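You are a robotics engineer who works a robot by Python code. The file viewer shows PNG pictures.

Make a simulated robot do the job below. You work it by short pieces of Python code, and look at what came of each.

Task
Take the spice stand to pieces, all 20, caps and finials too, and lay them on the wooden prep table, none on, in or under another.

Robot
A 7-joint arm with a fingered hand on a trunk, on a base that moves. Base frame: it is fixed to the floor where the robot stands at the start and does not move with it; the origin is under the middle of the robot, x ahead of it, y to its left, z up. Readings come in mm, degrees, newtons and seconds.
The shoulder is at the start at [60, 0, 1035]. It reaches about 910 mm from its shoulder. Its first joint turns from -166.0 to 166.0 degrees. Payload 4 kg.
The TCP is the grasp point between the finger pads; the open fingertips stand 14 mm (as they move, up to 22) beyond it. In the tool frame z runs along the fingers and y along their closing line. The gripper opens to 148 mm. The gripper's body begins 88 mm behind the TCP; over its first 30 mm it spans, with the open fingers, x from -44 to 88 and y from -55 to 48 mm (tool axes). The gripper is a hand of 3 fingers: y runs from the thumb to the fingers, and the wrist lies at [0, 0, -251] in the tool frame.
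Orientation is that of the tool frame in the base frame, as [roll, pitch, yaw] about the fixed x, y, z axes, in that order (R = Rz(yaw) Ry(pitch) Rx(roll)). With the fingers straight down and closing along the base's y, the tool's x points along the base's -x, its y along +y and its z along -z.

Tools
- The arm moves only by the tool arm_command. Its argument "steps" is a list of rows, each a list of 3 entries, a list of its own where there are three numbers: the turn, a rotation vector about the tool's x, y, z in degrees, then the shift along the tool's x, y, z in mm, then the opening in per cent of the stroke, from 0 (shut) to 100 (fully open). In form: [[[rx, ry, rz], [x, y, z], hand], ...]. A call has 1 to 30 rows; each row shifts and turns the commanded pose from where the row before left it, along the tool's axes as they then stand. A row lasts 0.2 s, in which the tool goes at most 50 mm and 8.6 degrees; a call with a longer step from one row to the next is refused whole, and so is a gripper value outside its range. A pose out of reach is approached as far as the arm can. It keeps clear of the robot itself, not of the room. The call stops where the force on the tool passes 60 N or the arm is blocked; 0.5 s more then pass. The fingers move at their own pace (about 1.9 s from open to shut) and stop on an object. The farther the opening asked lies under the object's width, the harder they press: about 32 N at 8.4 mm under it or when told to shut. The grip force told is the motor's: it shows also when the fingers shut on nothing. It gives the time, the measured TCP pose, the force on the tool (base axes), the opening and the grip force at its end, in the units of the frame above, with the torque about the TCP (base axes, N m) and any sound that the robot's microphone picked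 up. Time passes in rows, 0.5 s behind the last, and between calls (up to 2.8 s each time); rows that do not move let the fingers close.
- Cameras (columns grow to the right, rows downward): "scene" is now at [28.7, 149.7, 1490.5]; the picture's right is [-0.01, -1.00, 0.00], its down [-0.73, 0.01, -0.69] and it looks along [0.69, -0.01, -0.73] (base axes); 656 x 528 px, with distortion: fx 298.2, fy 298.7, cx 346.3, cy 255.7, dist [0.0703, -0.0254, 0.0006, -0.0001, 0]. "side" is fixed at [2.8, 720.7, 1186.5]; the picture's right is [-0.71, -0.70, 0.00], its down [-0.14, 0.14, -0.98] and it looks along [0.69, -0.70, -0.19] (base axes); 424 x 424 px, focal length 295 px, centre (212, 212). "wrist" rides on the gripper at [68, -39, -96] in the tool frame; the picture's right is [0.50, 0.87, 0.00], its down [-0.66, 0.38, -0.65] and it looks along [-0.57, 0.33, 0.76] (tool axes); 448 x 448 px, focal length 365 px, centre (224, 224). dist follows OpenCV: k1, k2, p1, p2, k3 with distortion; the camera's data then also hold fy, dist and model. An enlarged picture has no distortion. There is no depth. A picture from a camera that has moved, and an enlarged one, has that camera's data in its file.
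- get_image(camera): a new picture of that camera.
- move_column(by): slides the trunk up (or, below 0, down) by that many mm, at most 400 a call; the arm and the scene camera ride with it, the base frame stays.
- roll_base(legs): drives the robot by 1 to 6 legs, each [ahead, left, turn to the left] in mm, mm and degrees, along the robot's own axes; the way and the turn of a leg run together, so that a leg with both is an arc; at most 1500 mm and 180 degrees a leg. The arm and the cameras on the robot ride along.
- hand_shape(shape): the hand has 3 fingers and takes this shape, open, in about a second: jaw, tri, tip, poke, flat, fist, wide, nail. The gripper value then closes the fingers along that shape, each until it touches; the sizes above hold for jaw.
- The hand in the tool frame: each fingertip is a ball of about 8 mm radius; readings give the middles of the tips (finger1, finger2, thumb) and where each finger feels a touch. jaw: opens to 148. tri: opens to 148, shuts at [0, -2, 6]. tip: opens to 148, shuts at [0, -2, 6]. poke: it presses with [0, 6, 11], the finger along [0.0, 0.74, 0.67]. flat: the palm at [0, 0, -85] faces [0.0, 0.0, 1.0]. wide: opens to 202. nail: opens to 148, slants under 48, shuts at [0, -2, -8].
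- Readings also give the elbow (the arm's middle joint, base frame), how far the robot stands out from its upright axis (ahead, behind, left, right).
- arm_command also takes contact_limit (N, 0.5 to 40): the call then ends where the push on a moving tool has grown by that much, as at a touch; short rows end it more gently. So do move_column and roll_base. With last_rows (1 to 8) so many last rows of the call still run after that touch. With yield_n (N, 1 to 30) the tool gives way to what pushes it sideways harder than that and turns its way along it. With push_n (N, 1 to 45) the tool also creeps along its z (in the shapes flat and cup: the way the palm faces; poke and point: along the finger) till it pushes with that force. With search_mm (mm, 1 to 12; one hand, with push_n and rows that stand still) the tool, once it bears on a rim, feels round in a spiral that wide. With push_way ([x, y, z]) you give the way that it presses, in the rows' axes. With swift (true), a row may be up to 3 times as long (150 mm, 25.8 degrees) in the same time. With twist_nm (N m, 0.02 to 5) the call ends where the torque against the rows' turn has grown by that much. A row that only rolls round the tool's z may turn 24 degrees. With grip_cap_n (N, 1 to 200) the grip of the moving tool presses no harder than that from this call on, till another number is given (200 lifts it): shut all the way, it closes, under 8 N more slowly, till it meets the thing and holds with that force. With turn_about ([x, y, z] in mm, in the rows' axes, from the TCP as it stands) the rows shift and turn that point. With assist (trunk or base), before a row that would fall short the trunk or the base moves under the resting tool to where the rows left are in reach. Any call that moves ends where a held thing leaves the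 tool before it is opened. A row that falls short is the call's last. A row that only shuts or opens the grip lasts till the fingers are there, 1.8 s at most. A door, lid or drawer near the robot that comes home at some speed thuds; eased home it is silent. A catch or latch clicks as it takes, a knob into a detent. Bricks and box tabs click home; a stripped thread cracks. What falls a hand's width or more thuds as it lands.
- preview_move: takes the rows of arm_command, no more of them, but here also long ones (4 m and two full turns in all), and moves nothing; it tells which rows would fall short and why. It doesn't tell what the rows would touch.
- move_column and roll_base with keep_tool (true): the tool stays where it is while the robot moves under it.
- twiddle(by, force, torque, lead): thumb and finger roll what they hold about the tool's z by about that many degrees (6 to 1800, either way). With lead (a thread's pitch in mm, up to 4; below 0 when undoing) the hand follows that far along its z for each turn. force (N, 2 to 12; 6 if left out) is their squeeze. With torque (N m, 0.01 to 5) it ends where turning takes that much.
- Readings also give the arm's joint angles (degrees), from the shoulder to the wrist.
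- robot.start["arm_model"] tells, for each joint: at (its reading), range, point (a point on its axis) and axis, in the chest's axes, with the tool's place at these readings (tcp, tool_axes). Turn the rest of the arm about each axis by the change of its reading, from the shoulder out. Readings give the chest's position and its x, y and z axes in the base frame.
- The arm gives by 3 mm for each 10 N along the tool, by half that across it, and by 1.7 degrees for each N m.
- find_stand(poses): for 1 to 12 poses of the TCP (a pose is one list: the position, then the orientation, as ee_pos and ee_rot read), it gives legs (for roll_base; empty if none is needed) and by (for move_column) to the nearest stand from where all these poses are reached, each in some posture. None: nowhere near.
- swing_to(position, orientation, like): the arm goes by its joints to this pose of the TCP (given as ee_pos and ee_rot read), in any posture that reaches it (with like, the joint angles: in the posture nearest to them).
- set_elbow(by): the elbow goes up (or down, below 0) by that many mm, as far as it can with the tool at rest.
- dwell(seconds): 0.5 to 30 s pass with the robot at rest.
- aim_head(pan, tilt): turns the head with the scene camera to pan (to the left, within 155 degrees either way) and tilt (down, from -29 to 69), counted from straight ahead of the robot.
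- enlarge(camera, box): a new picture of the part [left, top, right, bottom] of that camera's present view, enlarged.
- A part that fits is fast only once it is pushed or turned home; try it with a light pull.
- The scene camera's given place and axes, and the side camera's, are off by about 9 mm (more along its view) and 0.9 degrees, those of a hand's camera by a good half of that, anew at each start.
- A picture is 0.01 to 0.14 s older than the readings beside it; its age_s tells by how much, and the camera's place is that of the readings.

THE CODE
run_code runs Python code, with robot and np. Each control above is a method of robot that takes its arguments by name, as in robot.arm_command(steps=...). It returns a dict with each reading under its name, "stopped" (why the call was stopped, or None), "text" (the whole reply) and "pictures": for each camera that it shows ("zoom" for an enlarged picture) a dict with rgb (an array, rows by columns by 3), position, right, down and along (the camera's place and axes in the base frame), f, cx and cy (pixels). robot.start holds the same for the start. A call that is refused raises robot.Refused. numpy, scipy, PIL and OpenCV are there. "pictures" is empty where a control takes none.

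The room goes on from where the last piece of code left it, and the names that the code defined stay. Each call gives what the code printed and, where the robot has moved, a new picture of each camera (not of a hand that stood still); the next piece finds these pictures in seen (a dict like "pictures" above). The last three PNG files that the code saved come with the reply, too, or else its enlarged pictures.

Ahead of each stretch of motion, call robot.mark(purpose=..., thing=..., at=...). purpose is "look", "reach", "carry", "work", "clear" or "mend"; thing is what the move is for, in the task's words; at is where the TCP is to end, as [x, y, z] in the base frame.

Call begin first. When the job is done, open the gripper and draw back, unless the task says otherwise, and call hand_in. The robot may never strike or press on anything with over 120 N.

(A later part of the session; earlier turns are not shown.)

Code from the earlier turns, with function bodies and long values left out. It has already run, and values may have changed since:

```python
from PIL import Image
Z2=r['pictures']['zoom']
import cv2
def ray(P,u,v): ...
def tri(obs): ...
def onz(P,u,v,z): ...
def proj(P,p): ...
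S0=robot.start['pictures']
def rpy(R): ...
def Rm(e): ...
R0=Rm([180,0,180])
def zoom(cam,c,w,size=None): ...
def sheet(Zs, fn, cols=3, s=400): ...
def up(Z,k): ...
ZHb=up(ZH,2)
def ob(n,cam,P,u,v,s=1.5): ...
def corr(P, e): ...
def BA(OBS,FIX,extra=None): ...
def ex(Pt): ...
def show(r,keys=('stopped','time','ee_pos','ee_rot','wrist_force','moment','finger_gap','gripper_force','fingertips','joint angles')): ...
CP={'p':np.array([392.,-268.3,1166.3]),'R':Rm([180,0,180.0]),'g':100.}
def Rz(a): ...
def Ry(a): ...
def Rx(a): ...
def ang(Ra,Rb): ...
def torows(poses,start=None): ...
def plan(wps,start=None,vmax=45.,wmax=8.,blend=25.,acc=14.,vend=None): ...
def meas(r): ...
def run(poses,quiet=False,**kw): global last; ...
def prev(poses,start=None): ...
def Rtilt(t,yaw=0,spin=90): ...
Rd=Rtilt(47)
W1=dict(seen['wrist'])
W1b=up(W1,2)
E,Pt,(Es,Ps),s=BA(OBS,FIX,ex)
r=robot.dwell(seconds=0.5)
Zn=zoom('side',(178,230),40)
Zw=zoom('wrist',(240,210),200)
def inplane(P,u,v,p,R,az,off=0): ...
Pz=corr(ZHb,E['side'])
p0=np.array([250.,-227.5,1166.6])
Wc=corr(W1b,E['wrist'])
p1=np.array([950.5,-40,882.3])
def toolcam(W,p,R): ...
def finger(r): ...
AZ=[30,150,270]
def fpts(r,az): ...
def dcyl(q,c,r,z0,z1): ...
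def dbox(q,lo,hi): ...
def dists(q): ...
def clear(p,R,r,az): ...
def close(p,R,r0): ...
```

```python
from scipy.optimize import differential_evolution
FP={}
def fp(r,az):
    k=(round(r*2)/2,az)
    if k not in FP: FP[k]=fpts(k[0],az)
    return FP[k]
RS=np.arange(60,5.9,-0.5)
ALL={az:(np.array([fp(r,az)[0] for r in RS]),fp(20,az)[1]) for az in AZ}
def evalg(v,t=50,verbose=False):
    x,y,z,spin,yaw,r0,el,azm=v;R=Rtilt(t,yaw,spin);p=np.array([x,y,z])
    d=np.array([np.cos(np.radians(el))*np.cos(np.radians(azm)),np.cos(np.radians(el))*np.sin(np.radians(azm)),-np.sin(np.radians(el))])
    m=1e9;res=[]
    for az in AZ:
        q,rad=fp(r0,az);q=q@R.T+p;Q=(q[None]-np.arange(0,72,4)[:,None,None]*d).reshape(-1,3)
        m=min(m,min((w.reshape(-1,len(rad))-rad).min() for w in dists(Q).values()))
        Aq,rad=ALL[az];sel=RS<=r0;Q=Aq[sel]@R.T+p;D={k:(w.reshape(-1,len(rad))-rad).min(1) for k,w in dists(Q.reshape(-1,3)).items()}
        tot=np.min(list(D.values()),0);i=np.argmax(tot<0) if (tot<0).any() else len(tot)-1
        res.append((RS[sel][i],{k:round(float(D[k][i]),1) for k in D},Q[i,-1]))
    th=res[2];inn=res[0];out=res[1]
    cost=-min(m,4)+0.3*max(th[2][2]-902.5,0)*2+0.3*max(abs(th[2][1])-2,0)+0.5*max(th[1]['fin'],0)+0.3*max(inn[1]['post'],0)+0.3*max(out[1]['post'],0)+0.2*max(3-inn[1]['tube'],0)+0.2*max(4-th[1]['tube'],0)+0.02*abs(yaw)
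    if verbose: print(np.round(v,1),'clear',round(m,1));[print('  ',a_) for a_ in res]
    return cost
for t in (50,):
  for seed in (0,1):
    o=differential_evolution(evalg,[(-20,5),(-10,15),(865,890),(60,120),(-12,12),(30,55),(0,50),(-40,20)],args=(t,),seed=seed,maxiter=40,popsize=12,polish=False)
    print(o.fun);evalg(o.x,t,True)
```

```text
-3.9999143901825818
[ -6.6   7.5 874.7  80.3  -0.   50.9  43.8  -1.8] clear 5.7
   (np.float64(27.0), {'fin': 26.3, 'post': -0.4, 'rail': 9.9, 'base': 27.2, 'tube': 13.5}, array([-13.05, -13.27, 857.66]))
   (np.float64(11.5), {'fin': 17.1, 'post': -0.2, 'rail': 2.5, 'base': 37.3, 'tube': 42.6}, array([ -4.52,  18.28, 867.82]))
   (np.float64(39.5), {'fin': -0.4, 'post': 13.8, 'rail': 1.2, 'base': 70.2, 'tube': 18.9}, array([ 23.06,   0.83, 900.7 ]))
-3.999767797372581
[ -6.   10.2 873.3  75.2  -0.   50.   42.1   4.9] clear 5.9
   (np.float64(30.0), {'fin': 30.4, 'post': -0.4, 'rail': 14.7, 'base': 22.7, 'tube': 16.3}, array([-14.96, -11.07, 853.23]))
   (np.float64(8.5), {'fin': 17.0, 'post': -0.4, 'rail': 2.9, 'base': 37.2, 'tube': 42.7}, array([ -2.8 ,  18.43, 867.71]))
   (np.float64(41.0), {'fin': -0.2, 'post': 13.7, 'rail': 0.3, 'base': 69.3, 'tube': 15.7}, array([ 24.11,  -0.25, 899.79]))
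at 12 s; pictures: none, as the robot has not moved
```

```python
def tract(path,c):
    pin=np.array(path[0][:2],float);th=np.radians(-86.7) # direction pin -> far end
    L=345.;r=L/2;mx=0
    ell=r+c*c/r
    pts=np.vstack([np.linspace(path[i][:2],path[i+1][:2],200) for i in range(len(path)-1)])
    for q in pts:
        d=q-pin;a=np.array([np.cos(th),np.sin(th)]);n=np.array([-a[1],a[0]])
        th-=d@n/ell;pin=q
        cs=[pin+a*s+n*w for s in (-25,370) for w in (-63,37)];mx=max(mx,max(k[0] for k in cs))
    return 'ang %.0f far %s maxx %.0f corners %s'%(np.degrees(th),(pin+a*L).round(),mx,np.round(cs).tolist())
for path in ([(1044,135),(520,330)],[(1044,135),(900,190),(600,200),(540,330)],[(1044,135),(880,190),(560,170),(530,320)],[(1044,135),(880,190),(600,130),(530,320)]):
    print(path)
    for c in (105,150,200): print('  ',c,tract(np.array(path,float),c))
```

```text
[(1044, 135), (520, 330)]
   105 ang -27 far [826. 171.] maxx 1129 corners [[469.0, 286.0], [515.0, 374.0], [819.0, 104.0], [865.0, 192.0]]
   150 ang -32 far [812. 146.] maxx 1106 corners [[465.0, 290.0], [519.0, 375.0], [799.0, 79.0], [853.0, 164.0]]
   200 ang -39 far [788. 112.] maxx 1102 corners [[461.0, 297.0], [524.0, 374.0], [767.0, 48.0], [831.0, 125.0]]
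[(1044, 135), (900, 190), (600, 200), (540, 330)]
   105 ang -39 far [809. 113.] maxx 1130 corners [[481.0, 297.0], [544.0, 374.0], [788.0, 49.0], [851.0, 126.0]]
   150 ang -41 far [802. 105.] maxx 1108 corners [[480.0, 298.0], [545.0, 374.0], [780.0, 41.0], [845.0, 117.0]]
   200 ang -45 far [784.  86.] maxx 1102 corners [[478.0, 303.0], [548.0, 374.0], [757.0, 24.0], [828.0, 95.0]]
[(1044, 135), (880, 190), (560, 170), (530, 320)]
   105 ang -41 far [790.  94.] maxx 1131 corners [[470.0, 289.0], [535.0, 364.0], [768.0, 30.0], [833.0, 105.0]]
   150 ang -42 far [788.  90.] maxx 1108 corners [[469.0, 290.0], [536.0, 364.0], [764.0, 27.0], [831.0, 101.0]]
   200 ang -45 far [773.  75.] maxx 1102 corners [[468.0, 293.0], [539.0, 364.0], [746.0, 13.0], [817.0, 83.0]]
[(1044, 135), (880, 190), (600, 130), (530, 320)]
   105 ang -42 far [785.  88.] maxx 1131 corners [[469.0, 290.0], [536.0, 364.0], [761.0, 25.0], [829.0, 98.0]]
   150 ang -43 far [783.  86.] maxx 1108 corners [[469.0, 291.0], [537.0, 364.0], [759.0, 23.0], [827.0, 96.0]]
   200 ang -46 far [770.  72.] maxx 1102 corners [[467.0, 294.0], [539.0, 364.0], [742.0, 10.0], [814.0, 80.0]]
at 12 s; pictures: none, as the robot has not moved
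```

```python
def gpct(r): return (2*(r-8))/148*100   # tip radius -> opening per cent
Rh=Rtilt(50,0,80)
CP.update(p=np.array([988.5,-41.3,826.5]),R=Rd,g=0)
robot.mark(purpose="reach",thing="left post of the spice stand",at=[1037,142,875])
ps=plan([dict(p=[978,-38,862],g=0,b=15),dict(p=[960,0,905],g=gpct(25),b=30),dict(p=[962,42.5,945],R=Rh,g=gpct(51))])
r=run(ps)
e1=meas(r)[0]-CP['p']
r=robot.roll_base(legs=[[0,100,0]]);last=r;print(r['text'])
```

```text
t 13.8 rows 6 pos [960.3  43.6 941.7] err [-1.7  1.1 -3.3] rerr [0.18 0.25 0.1 ] F [0.0, -0.4, 0.2] M [0.0, 0.01, -0.01] gap 46.0 0.0 q [-8.1, 48.0, 0.6, 72.0, -32.3, 12.4, -133.1]
time: 15.5
ee_pos: [961.1, 143.6, 940.2]
ee_rot: [-130.7, 7.6, -96.4]
wrist_force: [0.2, 0.3, 0.5]
moment: [-0.02, -0.01, -0.05]
finger_gap: 85.5
gripper_force: 0.1
shape: jaw
fingertips: [[44.4, 25.6, 5.7], [-44.5, 25.6, 6.1], [0.3, -51.5, 6.3]]
joint angles: [-8.1, 48.1, 0.6, 71.9, -32.4, 12.3, -133.1]
elbow: [475.4, 97.3, 1231.2]
trunk travel left (down, up): [-470.0, 120.0]
robot x, y, heading: [143.8, 57.6, -0.1]
stands out: [867.0, 313.0, 329.0, 309.0]
chest position: [141.8, 59.6, 1035.3]
chest axes: [[1.0, -0.0014, -0.0001], [0.0014, 1.0, -0.0004], [0.0001, 0.0004, 1.0]]
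head pan, tilt: [-0.8, 46.7]
at 16 s; pictures: scene, wrist, side
```

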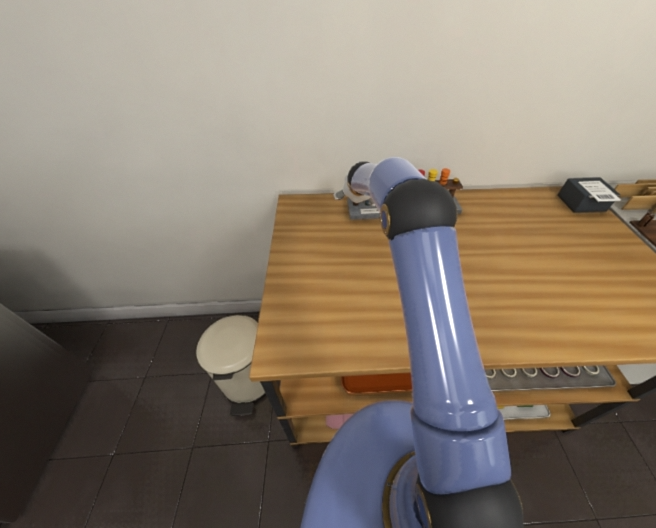

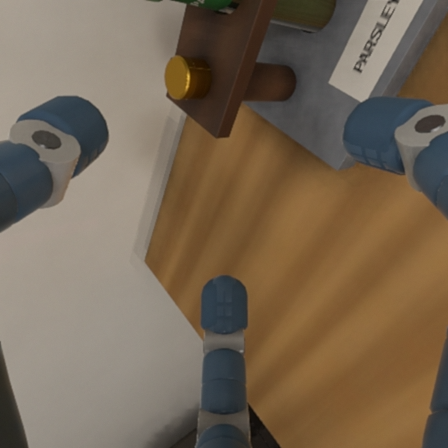

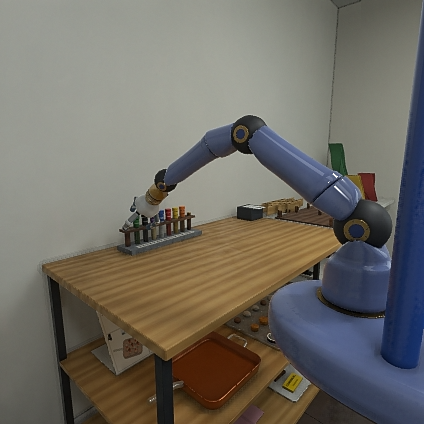

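```python
W4=dict(seen['wrist'])
Zw=robot.enlarge(camera='wrist',box=[150,0,390,240])['pictures']['zoom'];Zwb=up(Zw,2)
im=cv2.resize(Zw['rgb'],None,fx=2,fy=2,interpolation=cv2.INTER_CUBIC)
for n in ('finL','rFL','rBL','bFL','lFL','lBL','tBL'):
    q=proj(corr(Zwb,E['wrist']),Pt[n]);print(n,Pt[n],q);cv2.circle(im,(int(q[0]),int(q[1])),3,(255,0,0),-1)
Image.fromarray(im).save('z1.png')
OFFC=np.array([66.85,-41,-95.45])
print('tcp by cam',W4['position']-Rh@OFFC)
```

```text
finL [1044.03  135.03  905.96] [ 80.4  279.46]
rFL [1016.34  154.32  891.66] [239.17 519.36]
rBL [1064.41  157.42  891.37] [ 49.36 358.41]
bFL [979.69 156.54 821.95] [693.22 631.09]
lFL [987.85 118.13 821.92] [792.81 384.46]
lBL [1012.8   119.4   822.24] [662.17 306.39]
tBL [1134.31  425.79  801.32] [-28.39 982.46]
tcp by cam [960.33 141.95 938.61]
at 16 s; pictures: z1.png
```

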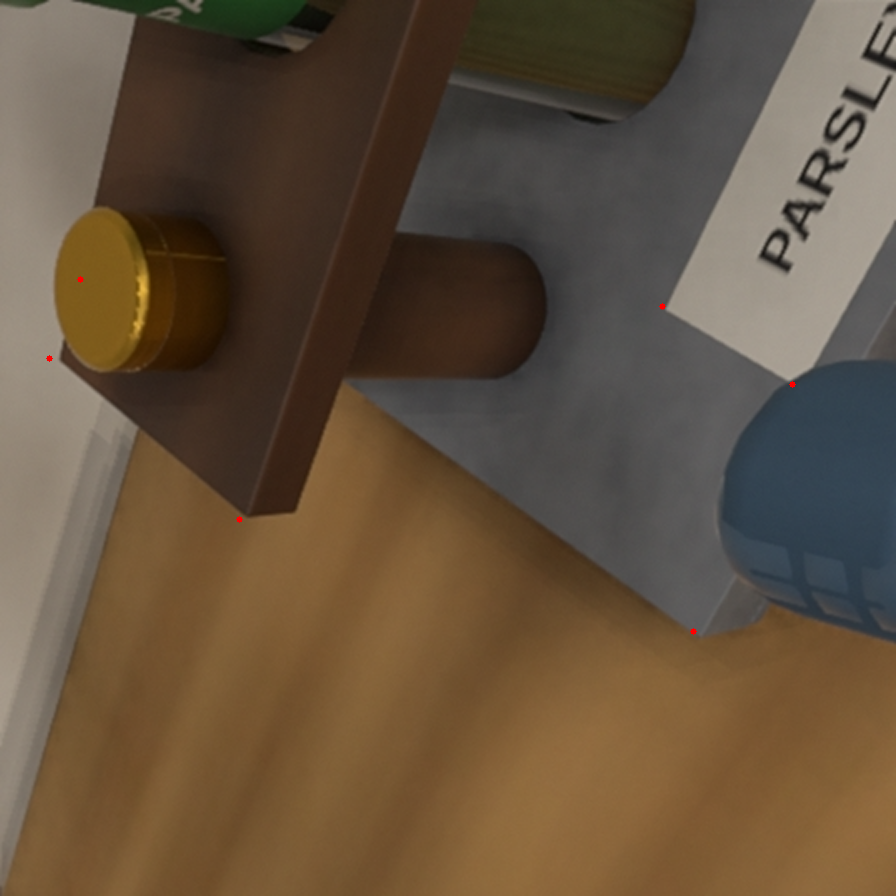

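```python
ca=np.radians(40.85);e2=np.array([-np.sqrt(3)/2,0.5,0]);CR=np.array([0.5,np.sqrt(3)/2,0]);CA=e2*np.sin(ca)+np.array([0,0,np.cos(ca)]);CD=np.cross(CA,CR);CO=np.array([67.9,-39.2,-96.])
def wcam(Z,p=None,R=None):
    p=CP['p'] if p is None else p;R=CP['R'] if R is None else R
    Q=dict(Z);Q['position']=p+R@CO;Q['right'],Q['down'],Q['along']=R@CR,R@CD,R@CA;return Q
CP.update(p=np.array([960.6,143.,940.2]),R=Rh)
Q=wcam(Zwb)
for n,(u,v,z) in {'fin':(99,290,905),'rFL':(248,516,891),'rFLb':(296,512,882),'rBL':(60,358,891),'bFL':(700,636,822),'lBL':(666,308,822),'postbase':(500,310,822)}.items():
    print(n,onz(Q,u,v,z),onz(Q,u,v,z-2)-onz(Q,u,v,z))
o,d=ray(Q,99,290);o2,d2=ray(Q,500,310)
# vertical line through both rays
A_=np.array([[d[0],-d2[0]],[d[1],-d2[1]]]);print(A_)
for zb_ in (820,822,824):
    b_=onz(Q,500,310,zb_);t=(b_[:2]-o[:2])@d[:2]/(d[:2]@d[:2]);print(b_,o+t*d)
print('dia fin',(372-207)/Q['f']*((onz(Q,99,290,905)-Q['position'])@Q['along']),'post',(379-242)/Q['f']*((onz(Q,500,310,822)-Q['position'])@Q['along']))
```

```text
fin [1044.81  136.67  905.  ] [ 2.39  1.15 -2.  ]
rFL [1018.7   155.37  891.  ] [ 1.74  1.31 -2.  ]
rFLb [1018.37  155.2   882.  ] [ 1.62  1.22 -2.  ]
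rBL [1066.18  158.1   891.  ] [ 2.46  1.35 -2.  ]
bFL [980.18 157.96 822.  ] [ 0.76  0.88 -2.  ]
lBL [1014.4   120.36  822.  ] [ 1.1   0.51 -2.  ]
postbase [1042.51  135.49  822.  ] [ 1.38  0.66 -2.  ]
[[ 0.72 -0.55]
 [ 0.35 -0.26]]
[1043.89  136.15  820.  ] [1043.86  136.22  905.79]
[1042.51  135.49  822.  ] [1042.48  135.56  906.94]
[1041.13  134.83  824.  ] [1041.1   134.89  908.09]
dia fin 21.751555868809852 post 23.368704799885897
at 16 s; pictures: none, as the robot has not moved
```

```python
tg=np.array([1038.,144,875.])
ps=plan([dict(p=tg+[-25,0,24],b=10),dict(p=tg,v=8)],vmax=20)
r=run(ps,contact_limit=5)
if not r['stopped']:
    r=run([(CP['p'],Rh,0)]);print(r['text'])
```

```text
t 19.9 rows 9 pos [1037.8  144.2  876. ] err [-0.2  0.2  1. ] rerr [-0.01  0.27  0.1 ] F [0.2, 0.5, 0.2] M [-0.01, 0.02, 0.01] gap 85.5 0.0 q [-4.2, 72.5, 11.3, 35.8, -31.6, 24.5, -144.2]
t 25.4 rows 1 pos [1036.5  143.9  876.8] err [-1.5 -0.1  1.8] rerr [-0.5   0.42  0.01] F [-1.8, -0.8, 3.7] M [-0.26, 0.14, -0.03] gap 36.0 31.5 q [-4.4, 72.3, 11.0, 35.8, -31.8, 24.9, -144.1]
time: 25.4
ee_pos: [1036.5, 143.9, 876.8]
ee_rot: [-130.8, 7.1, -96.5]
wrist_force: [-1.8, -0.8, 3.7]
mean force: [-0.62, -0.36, 1.67]
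moment: [-0.26, 0.14, -0.03]
finger_gap: 36.0
gripper_force: 31.5
shape: jaw
fingertips: [[22.0, 13.8, 6.1], [-6.5, 5.5, 4.7], [0.2, -30.1, 3.5]]
touch: [[17.6, 15.3, 13.0], [-3.5, 4.0, 5.7], [1.1, -28.0, 1.6]]
joint angles: [-4.4, 72.3, 11.0, 35.8, -31.8, 24.9, -144.1]
elbow: [530.2, 92.8, 1104.0]
joints allow a turn about the tool's z of: [350.0, -30.0]
trunk travel left (down, up): [-470.0, 120.0]
robot x, y, heading: [143.8, 57.2, -0.1]
stands out: [929.0, 313.0, 329.0, 309.0]
chest position: [142.8, 58.6, 1035.0]
chest axes: [[1.0, -0.0015, 0.0004], [0.0015, 1.0, 0.0], [-0.0004, 0.0, 1.0]]
head pan, tilt: [-0.8, 46.7]
at 26 s; pictures: scene, wrist, side
```

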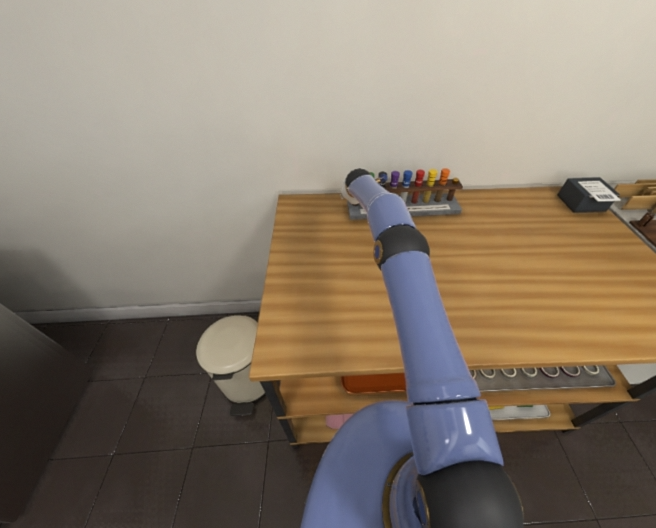

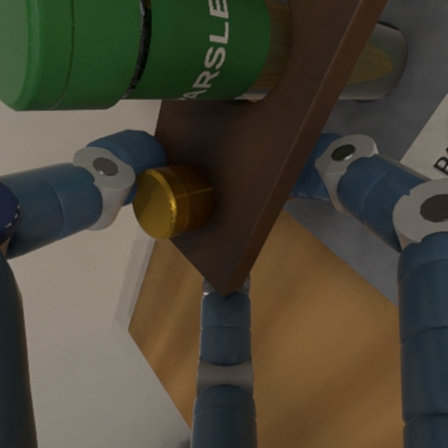

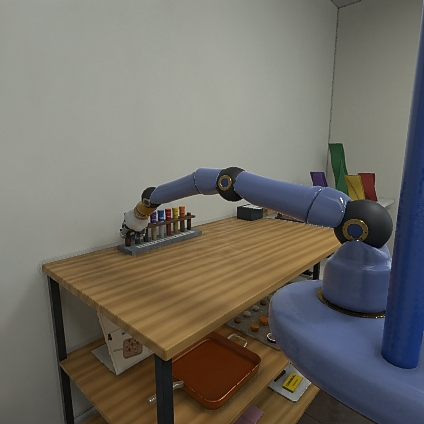

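```python
robot.mark(purpose="carry",thing="spice stand (slide it within reach)",at=[530,332,875])
full=[dict(p=[874,200,875],b=80),dict(p=[594,193,875],b=90),dict(p=[529,333,875])]
prev(plan(full,vmax=25))
r=run(plan([dict(p=[1000,157,875])],vmax=6),contact_limit=28);print(r['text'])
Zn=zoom('side',(160,228),100);Image.fromarray(Zn['rgb']).resize((848,848),Image.LANCZOS).save('z1.png')
```

```text
26 would fall short: row 20, 25, 26 (row 20: joint 4 at its end (1 is at the shoulder); short by 7.0 mm and 0.0 degrees; another posture of the arm reaches the last pose; with assist the robot looks for a place from which the rows are in reach)
fingertips at the last pose, as now bent (base frame): [[522.0, 313.0, 861.0], [530.0, 340.0, 871.0], [550.0, 327.0, 897.0]]
t 29.0 rows 7 pos [1003.   156.9  878.2] err [ 3.  -0.1  3.2] rerr [-0.23 -0.8   0.16] F [7.1, -0.3, 4.8] M [-0.14, -0.32, 0.01] gap 28.9 4.9 q [-9.5, 61.7, -0.3, 57.3, -34.0, 12.6, -131.0]
time: 29.0
ee_pos: [1003.0, 156.9, 878.2]
ee_rot: [-129.6, 7.5, -96.2]
wrist_force: [7.1, -0.3, 4.8]
moment: [-0.14, -0.32, 0.01]
finger_gap: 28.9
gripper_force: 4.9
shape: jaw
fingertips: [[3.5, 11.2, 0.4], [4.1, -1.7, 0.1], [0.5, -31.9, 5.6]]
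touch: [-, [0.6, -1.3, -4.0], [2.0, -30.4, 4.5]]
joint angles: [-9.5, 61.7, -0.3, 57.3, -34.0, 12.6, -131.0]
elbow: [512.7, 112.2, 1160.9]
joints allow a turn about the tool's z of: [360.0, -60.0]
trunk travel left (down, up): [-470.0, 120.0]
robot x, y, heading: [143.8, 57.2, -0.1]
stands out: [896.0, 313.0, 329.0, 309.0]
chest position: [143.3, 58.6, 1035.0]
chest axes: [[1.0, -0.0015, -0.0002], [0.0015, 1.0, -0.0001], [0.0002, 0.0001, 1.0]]
head pan, tilt: [-0.8, 46.7]
heard: pop, pop
at 29 s; pictures: scene, wrist, side, z1.png
```

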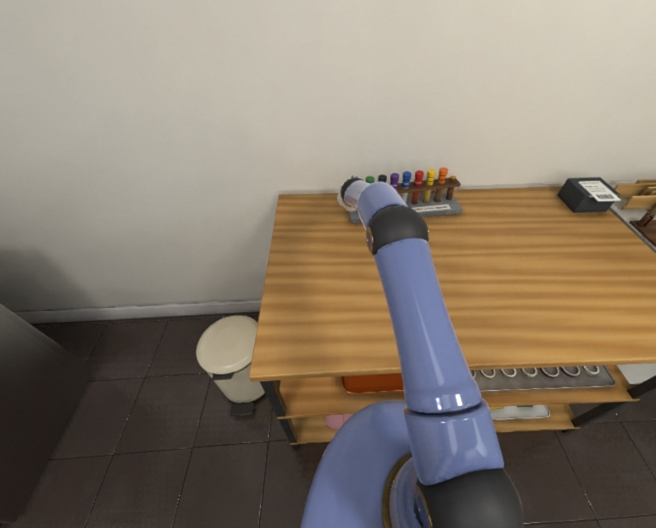

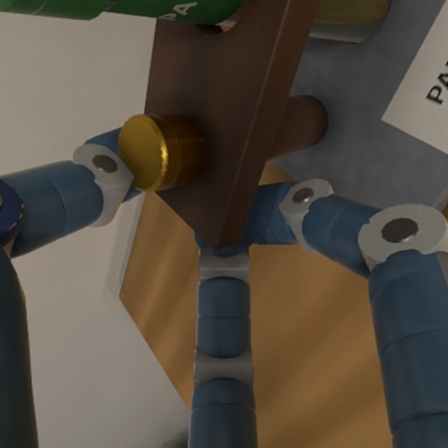

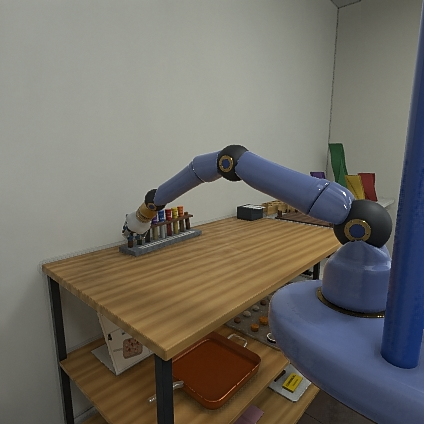

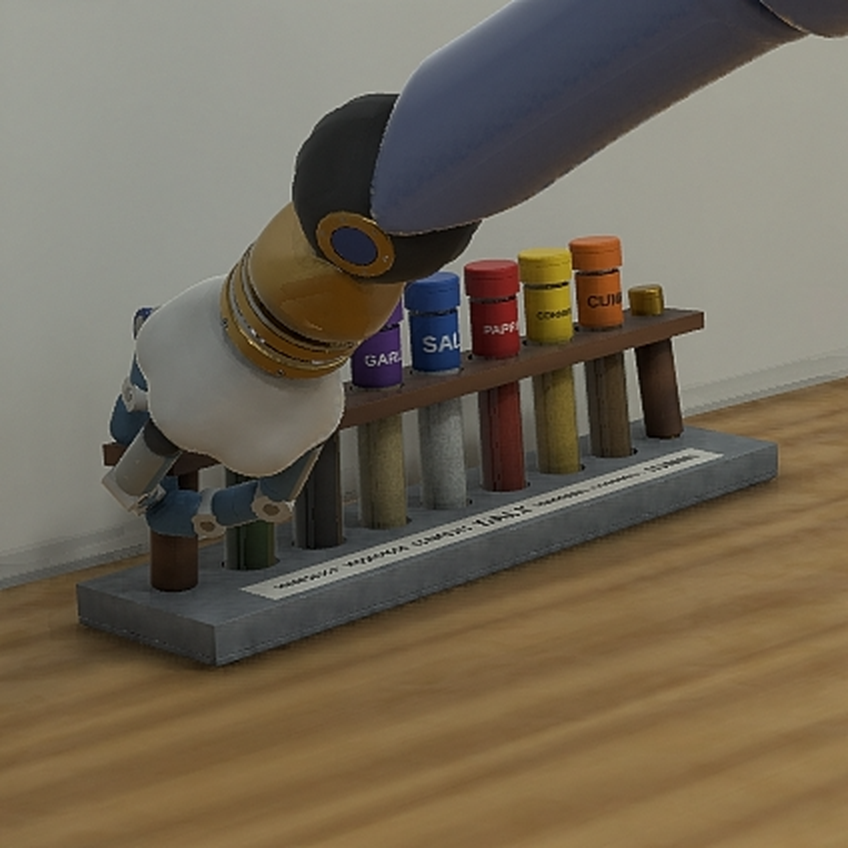

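```python
Zn=robot.enlarge(camera="side",box=[110,185,210,275])['pictures']['zoom']
Image.fromarray(np.hstack([Z2['rgb'],Zn['rgb']])).resize((1696,848),Image.LANCZOS).save('z1.png')
Za=zoom('side',(135,240),44);Zb=zoom('side',(185,222),44)
Image.fromarray(np.hstack([Za['rgb'],Zb['rgb']])).resize((1696,848),Image.LANCZOS).save('z2.png')
Zc=zoom('scene',(420,192),90);Image.fromarray(Zc['rgb']).resize((1312,1054),Image.LANCZOS).save('z3.png')
W5=dict(seen['wrist'])
```

```text
at 29 s; pictures: z1.png, z2.png, z3.png
```

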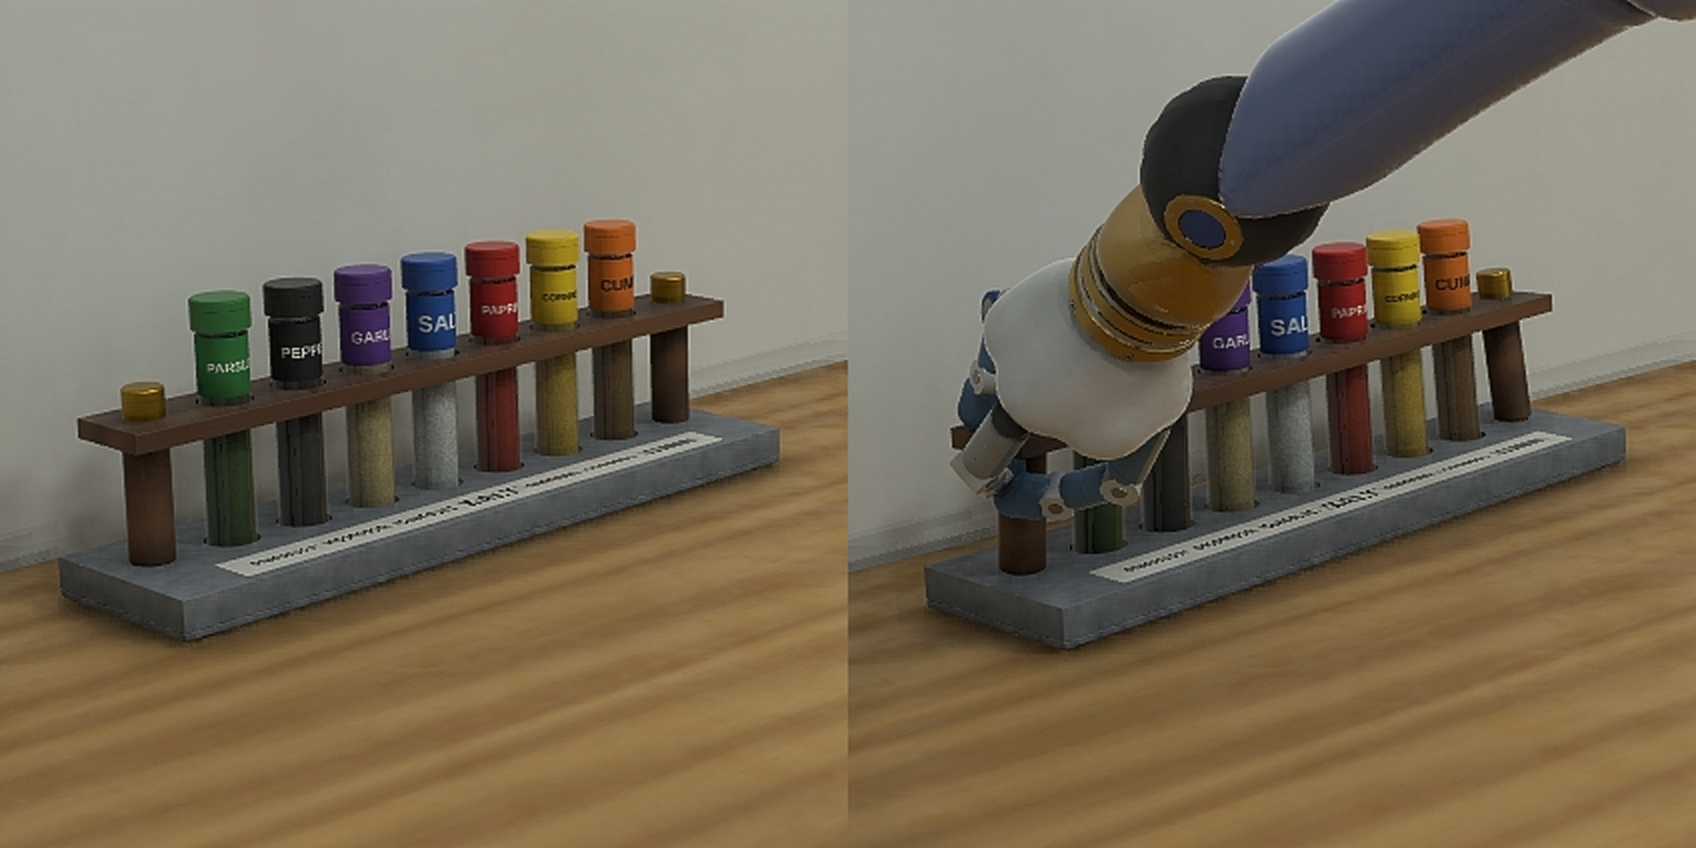

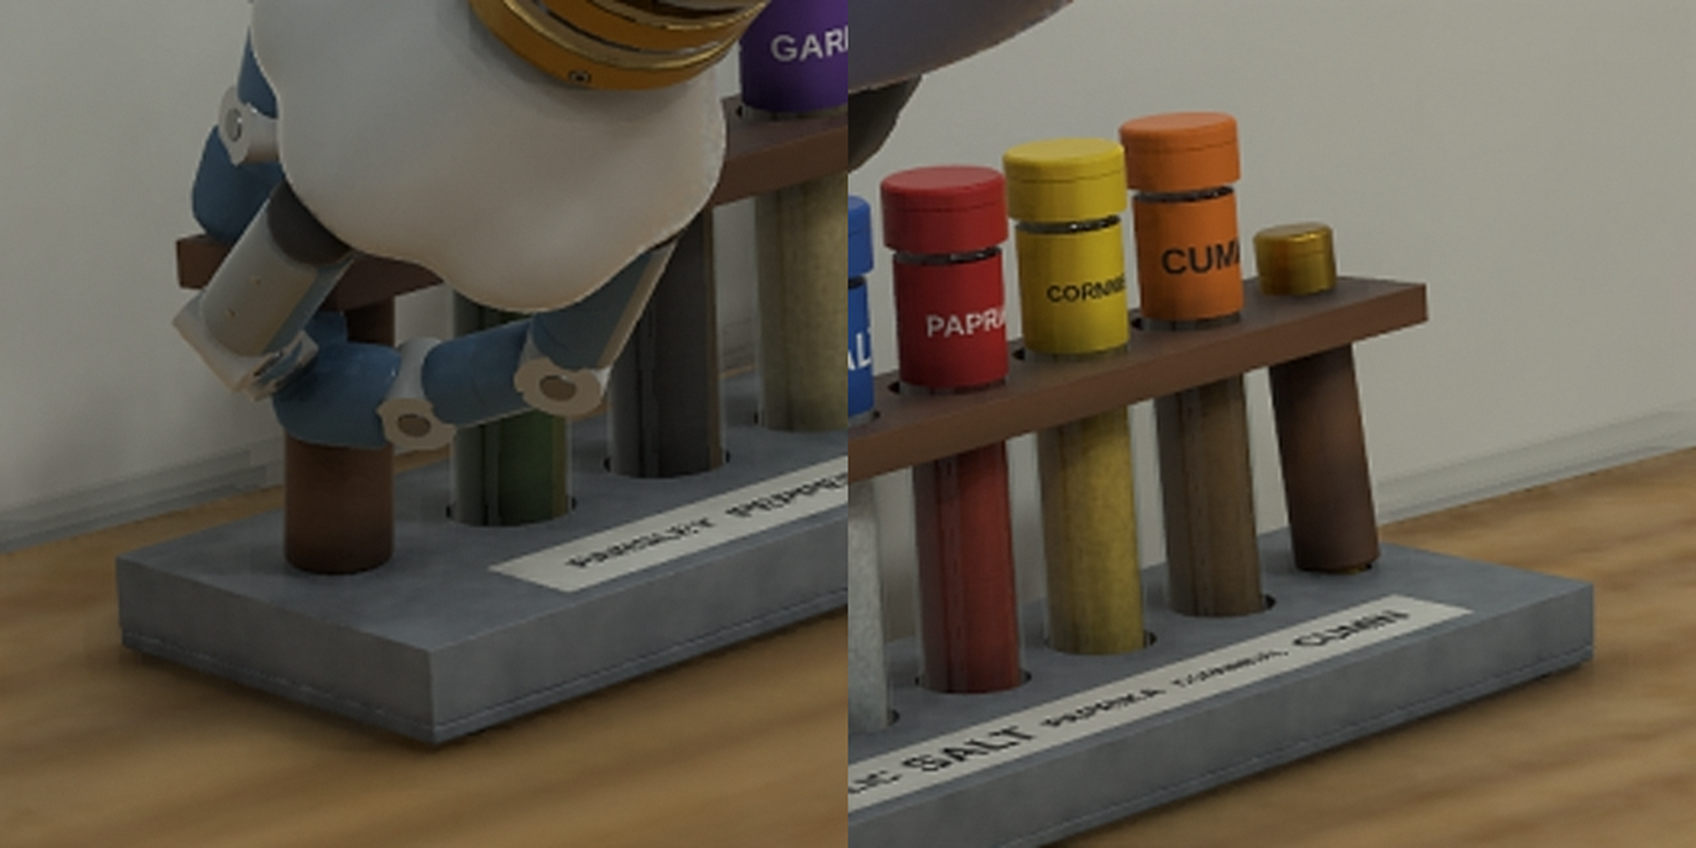

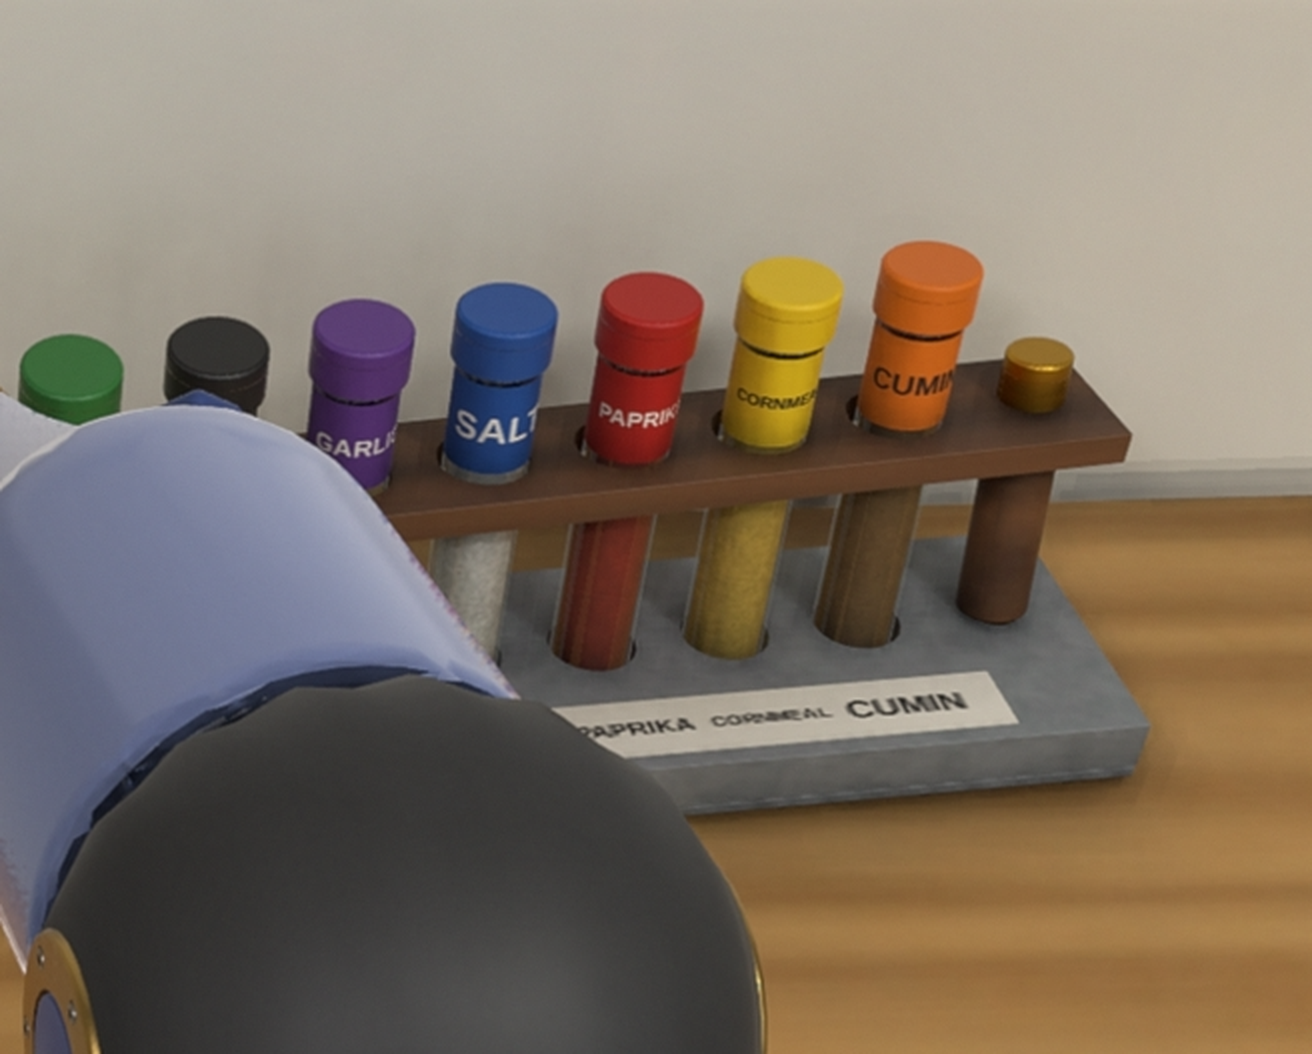

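```python
Zw=robot.enlarge(camera='wrist',box=[100,0,400,300])['pictures']['zoom'];Zwb=up(Zw,2)
Image.fromarray(cv2.resize(Zw['rgb'],None,fx=2,fy=2,interpolation=cv2.INTER_CUBIC)).save('z1.png')
Ze=zoom('side',(187,224),20);Image.fromarray(Ze['rgb']).resize((848,848),Image.LANCZOS).save('z2.png')
Zf=zoom('scene',(450,190),30);Image.fromarray(Zf['rgb']).save('z3.png')
Sa=corr(up(Za,2),E['side']);Sb=corr(up(Zb,2),E['side'])
print('bFL',onz(Sa,431,651,822),'bBL',onz(Sa,116,558,822),'bFR',onz(Sb,1593-848,583,822))
S2=corr(Z2,E['side']);print('before',onz(S2,92,300,822),onz(S2,29,278,822),onz(S2,390,214,822))
Sc=corr(up(Zc,2),E['scene'])
print('finR',tri([(Sc,1039,354),(Sb,1293-848,232)]),'postR foot',tri([(Sc,993,600),(Sb,1337-848,560)]),'bFR',tri([(Sc,1148,725),(Sb,1593-848,583)]))
print('orange',tri([(Sc,932,266),(Sb,1178-848,121)]),'red',tri([(Sc,652,299),(Sb,943-848,178)]))
```

```text
bFL [959.05 152.65 822.  ] bBL [1058.01  166.17  822.  ] bFR [1003.77 -238.73  822.  ]
before [979.81 155.92 822.  ] [1080.99  163.27  822.  ] [ 999.77 -237.04  822.  ]
finR (array([1073.67, -202.57,  907.46]), [0.0, 0.0]) postR foot (array([1068.19, -209.69,  822.15]), [0.5, 0.5]) bFR (array([1006.25, -240.78,  821.29]), [0.3, 0.3])
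orange (array([1065.34, -159.7 ,  942.41]), [0.3, 0.3]) red (array([1048.95,  -75.52,  942.33]), [0.2, 0.2])
at 29 s; pictures: z1.png, z2.png, z3.png
```

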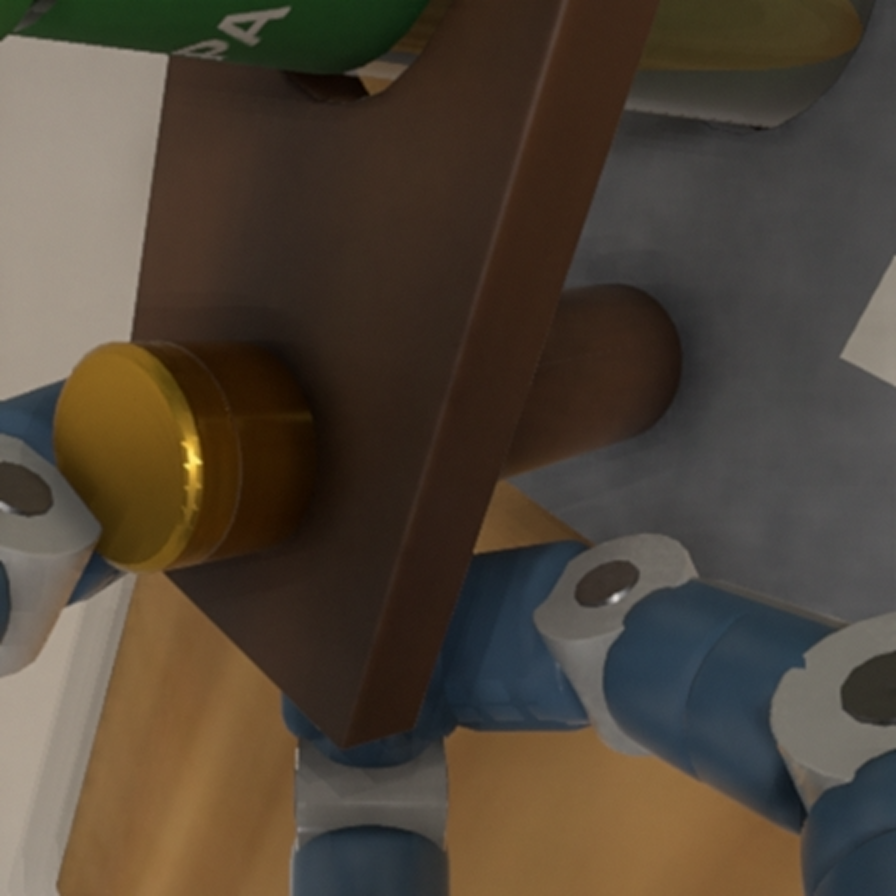

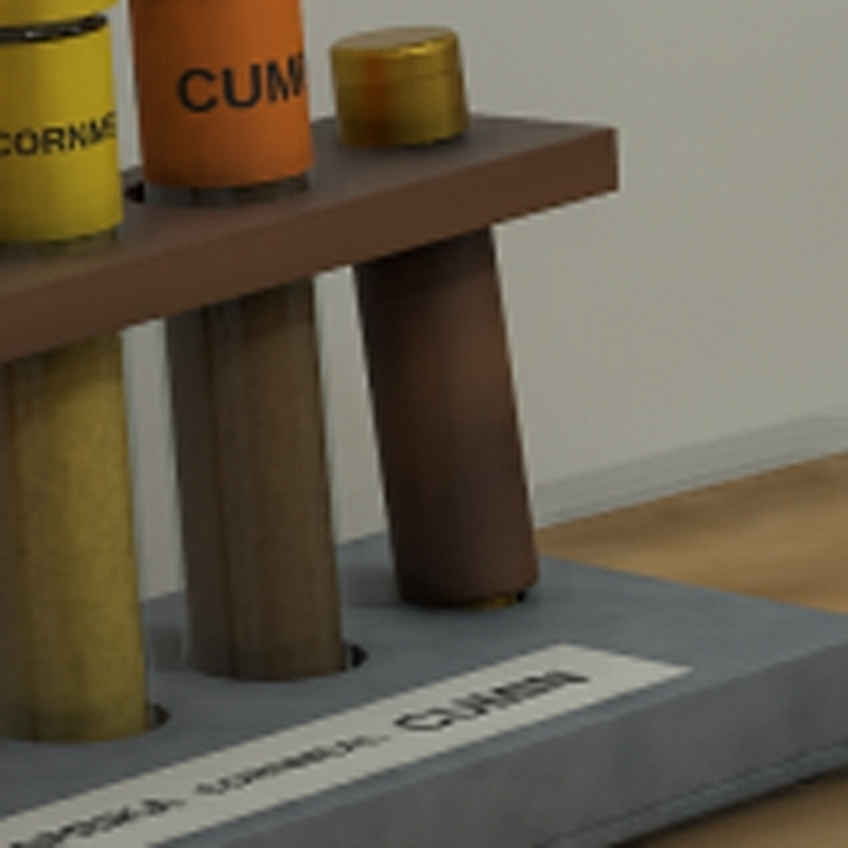

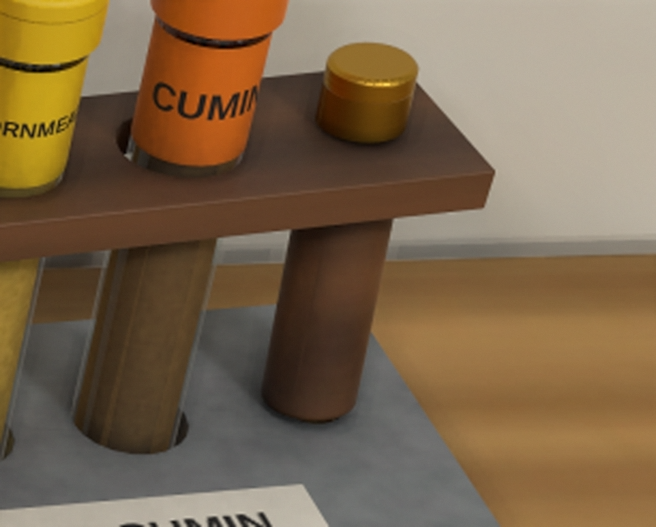

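```python
p,R=meas(last);Q=wcam(Zwb,p,R)
print('foot',onz(Q,628,362,822.5),'fin top',onz(Q,130,457,906),'rail corner',onz(Q,346,748,891),'label',onz(Q,841,356,822))
print('foot by side',onz(Sa,339,556,822))
f=onz(Q,130,457,906)
print('fin dia',(571-343)/Q['f']*((f-Q['position'])@Q['along']))
for t in last['fingertips']: print(p+R@np.array(t))
```

```text
foot [1022.25  134.94  822.5 ] fin top [1016.83  139.07  906.  ] rail corner [990.91 157.87 891.  ] label [996.81 118.33 822.  ]
foot by side [1025.54  133.58  822.  ]
fin dia 21.082297425886495
[995.96 155.34 868.93]
[1003.7   152.57  878.9 ]
[1027.15  151.02  898.96]
at 29 s; pictures: none, as the robot has not moved
```

```python
robot.mark(purpose="mend",thing="spice stand base (new hold, to slide it within reach)",at=[930,-45,905])
Rp=Rtilt(50,0,90)
ps=[(CP['p'],Rh,gpct(50))]*4+plan([dict(p=CP['p']+[-55,0,52],g=gpct(50),b=30),dict(p=[915,-45,925],R=Rp,g=gpct(60))],start=dict(p=CP['p'],R=Rh,g=gpct(50)))
r=run(ps);print(r.get('heard'))
r=robot.hand_shape(shape="poke");last=r;print(r['text'])
Zn=robot.enlarge(camera="side",box=[110,175,220,285])['pictures']['zoom'];Image.fromarray(Zn['rgb']).resize((848,848),Image.LANCZOS).save('z1.png')
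```

```text
t 33.5 rows 13 pos [916.3 -46.4 923.4] err [ 1.3 -1.4 -1.6] rerr [0.1 0.  0.3] F [0.0, 0.1, 0.2] M [0.0, -0.01, -0.01] gap 102.0 0.1 q [27.4, 45.4, 24.5, 85.2, -49.5, 4.7, -150.0]
None
time: 35.1
ee_pos: [916.6, -45.9, 923.6]
ee_rot: [-130.0, 0.1, -89.7]
wrist_force: [0.5, -0.6, -0.4]
moment: [0.02, -0.02, -0.03]
finger_gap: 0.0
gripper_force: 0.1
shape: poke
fingertips: [[14.8, 8.1, -29.4], [-15.3, 8.2, -31.4], [0.1, 5.8, 3.6]]
joint angles: [27.5, 45.4, 24.6, 85.1, -49.5, 4.8, -150.0]
elbow: [442.7, -49.3, 1249.9]
trunk travel left (down, up): [-470.0, 120.0]
robot x, y, heading: [143.8, 57.2, -0.1]
stands out: [785.0, 313.0, 329.0, 309.0]
chest position: [143.3, 58.5, 1035.0]
chest axes: [[1.0, -0.0015, -0.0001], [0.0015, 1.0, 0.0], [0.0001, 0.0, 1.0]]
head pan, tilt: [-0.8, 46.7]
at 35 s; pictures: scene, wrist, side, z1.png
```

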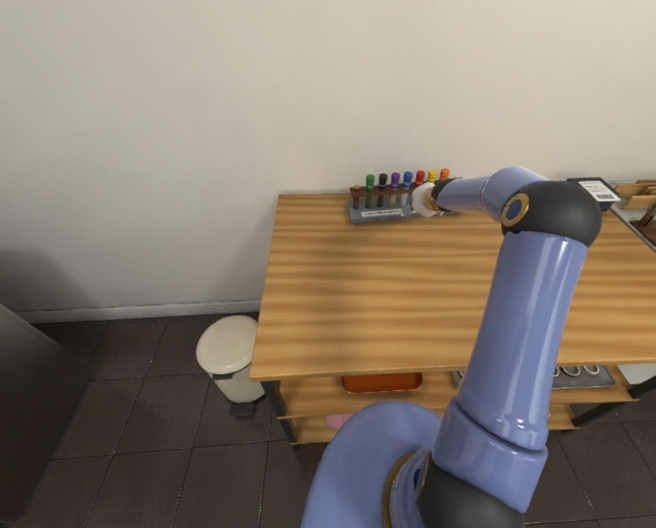

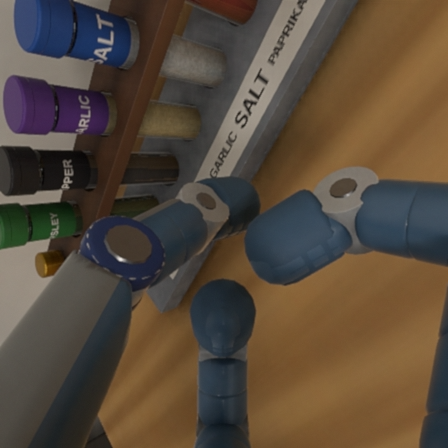

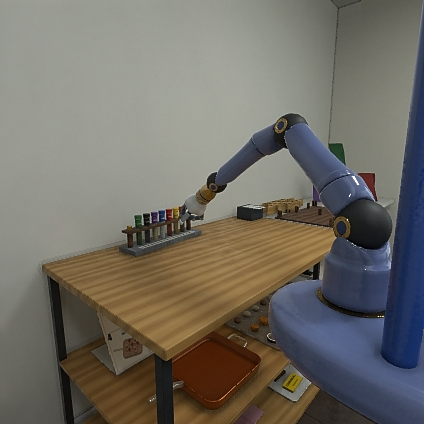

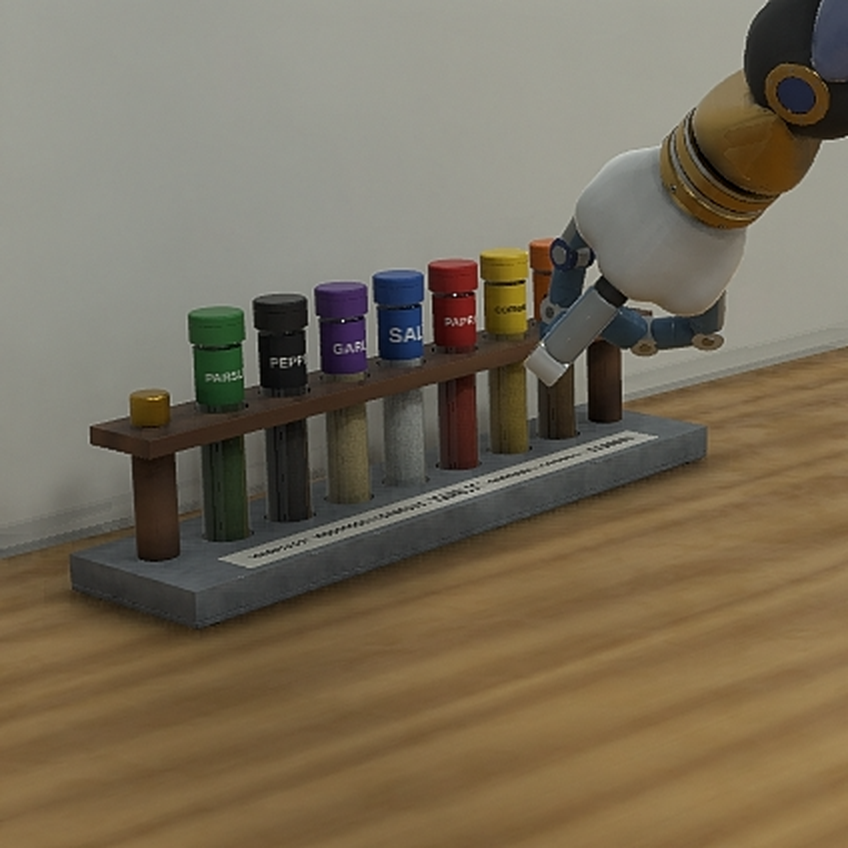

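```python
CP['p']=CP['p']+np.array([0.8,-0.5,-0.5])
Sn=corr(up(Zn,2),E['side'])
fl=onz(Sn,195,596,822);fr=onz(Sn,707,429,822);print(fl,fr,onz(Sn,71,558,822))
Q=wcam(seen['wrist']);print(onz(Q,161,312,822),onz(Q,337,0,822))
a_,b_=onz(Q,161,312,822),onz(Q,337,0,822)
yc=-41.;xe=np.interp(yc,[b_[1],a_[1]],[b_[0],a_[0]]);print('edge',xe)
Rp=Rtilt(53,0,90);tipo=Rp@np.array([0.1,5.8,3.6]);tip=np.array([xe+25,yc,830.5]);tcp=tip-tipo;print(tcp)
robot.mark(purpose="mend",thing="spice stand base (slide it within reach)",at=[695,30,835])
r=run(plan([dict(p=tcp+[-12,0,35],R=Rp,g=0,b=20),dict(p=tcp+[0,0,8],g=0)],vmax=35))
r=run(plan([dict(p=tcp+[0,0,-6],g=0)],vmax=3),contact_limit=3);print(r['text'])
```

```text
[953.83 156.17 822.  ] [ 998.25 -233.75  822.  ] [1052.41  168.43  822.  ]
[961.47 153.   822.  ] [ 991.61 -111.45  822.  ]
edge 983.5817912538058
[1009.2  -40.9  837.3]
t 36.7 rows 6 pos [1008.6  -40.1  845.5] err [-0.6  0.8  0.2] rerr [0.1 0.5 0.4] F [0.3, 0.7, -0.1] M [-0.03, -0.01, 0.0] gap 0.0 0.1 q [22.3, 69.0, 29.0, 56.2, -52.9, 9.5, -155.4]
t 38.0 rows 5 pos [1007.4  -39.8  831.9] err [-1.8  1.1  0.6] rerr [0.2 0.4 0.3] F [-0.1, 0.7, 0.5] M [0.02, 0.0, 0.0] gap 0.0 0.0 q [21.6, 70.0, 27.3, 56.0, -53.2, 8.0, -154.3]
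time: 38.0
ee_pos: [1007.4, -39.8, 831.9]
ee_rot: [-127.4, 0.2, -89.7]
wrist_force: [-0.1, 0.7, 0.5]
moment: [0.02, 0.0, 0.0]
finger_gap: 0.0
gripper_force: 0.0
shape: poke
fingertips: [[15.9, 10.4, -32.1], [-15.8, 9.9, -33.2], [0.8, 0.5, 6.2]]
touch: [-, -, [0.1, 5.9, 9.8]]
joint angles: [21.6, 70.0, 27.3, 56.0, -53.2, 8.0, -154.3]
elbow: [510.1, -43.9, 1118.3]
joints allow a turn about the tool's z of: [360.0, -40.0]
trunk travel left (down, up): [-470.0, 120.0]
robot x, y, heading: [143.8, 57.2, -0.1]
stands out: [881.0, 313.0, 329.0, 309.0]
chest position: [141.9, 59.2, 1035.8]
chest axes: [[1.0, -0.0015, 0.0], [0.0015, 1.0, 0.0], [0.0, 0.0, 1.0]]
head pan, tilt: [-0.8, 46.7]
at 38 s; pictures: scene, wrist, side
```

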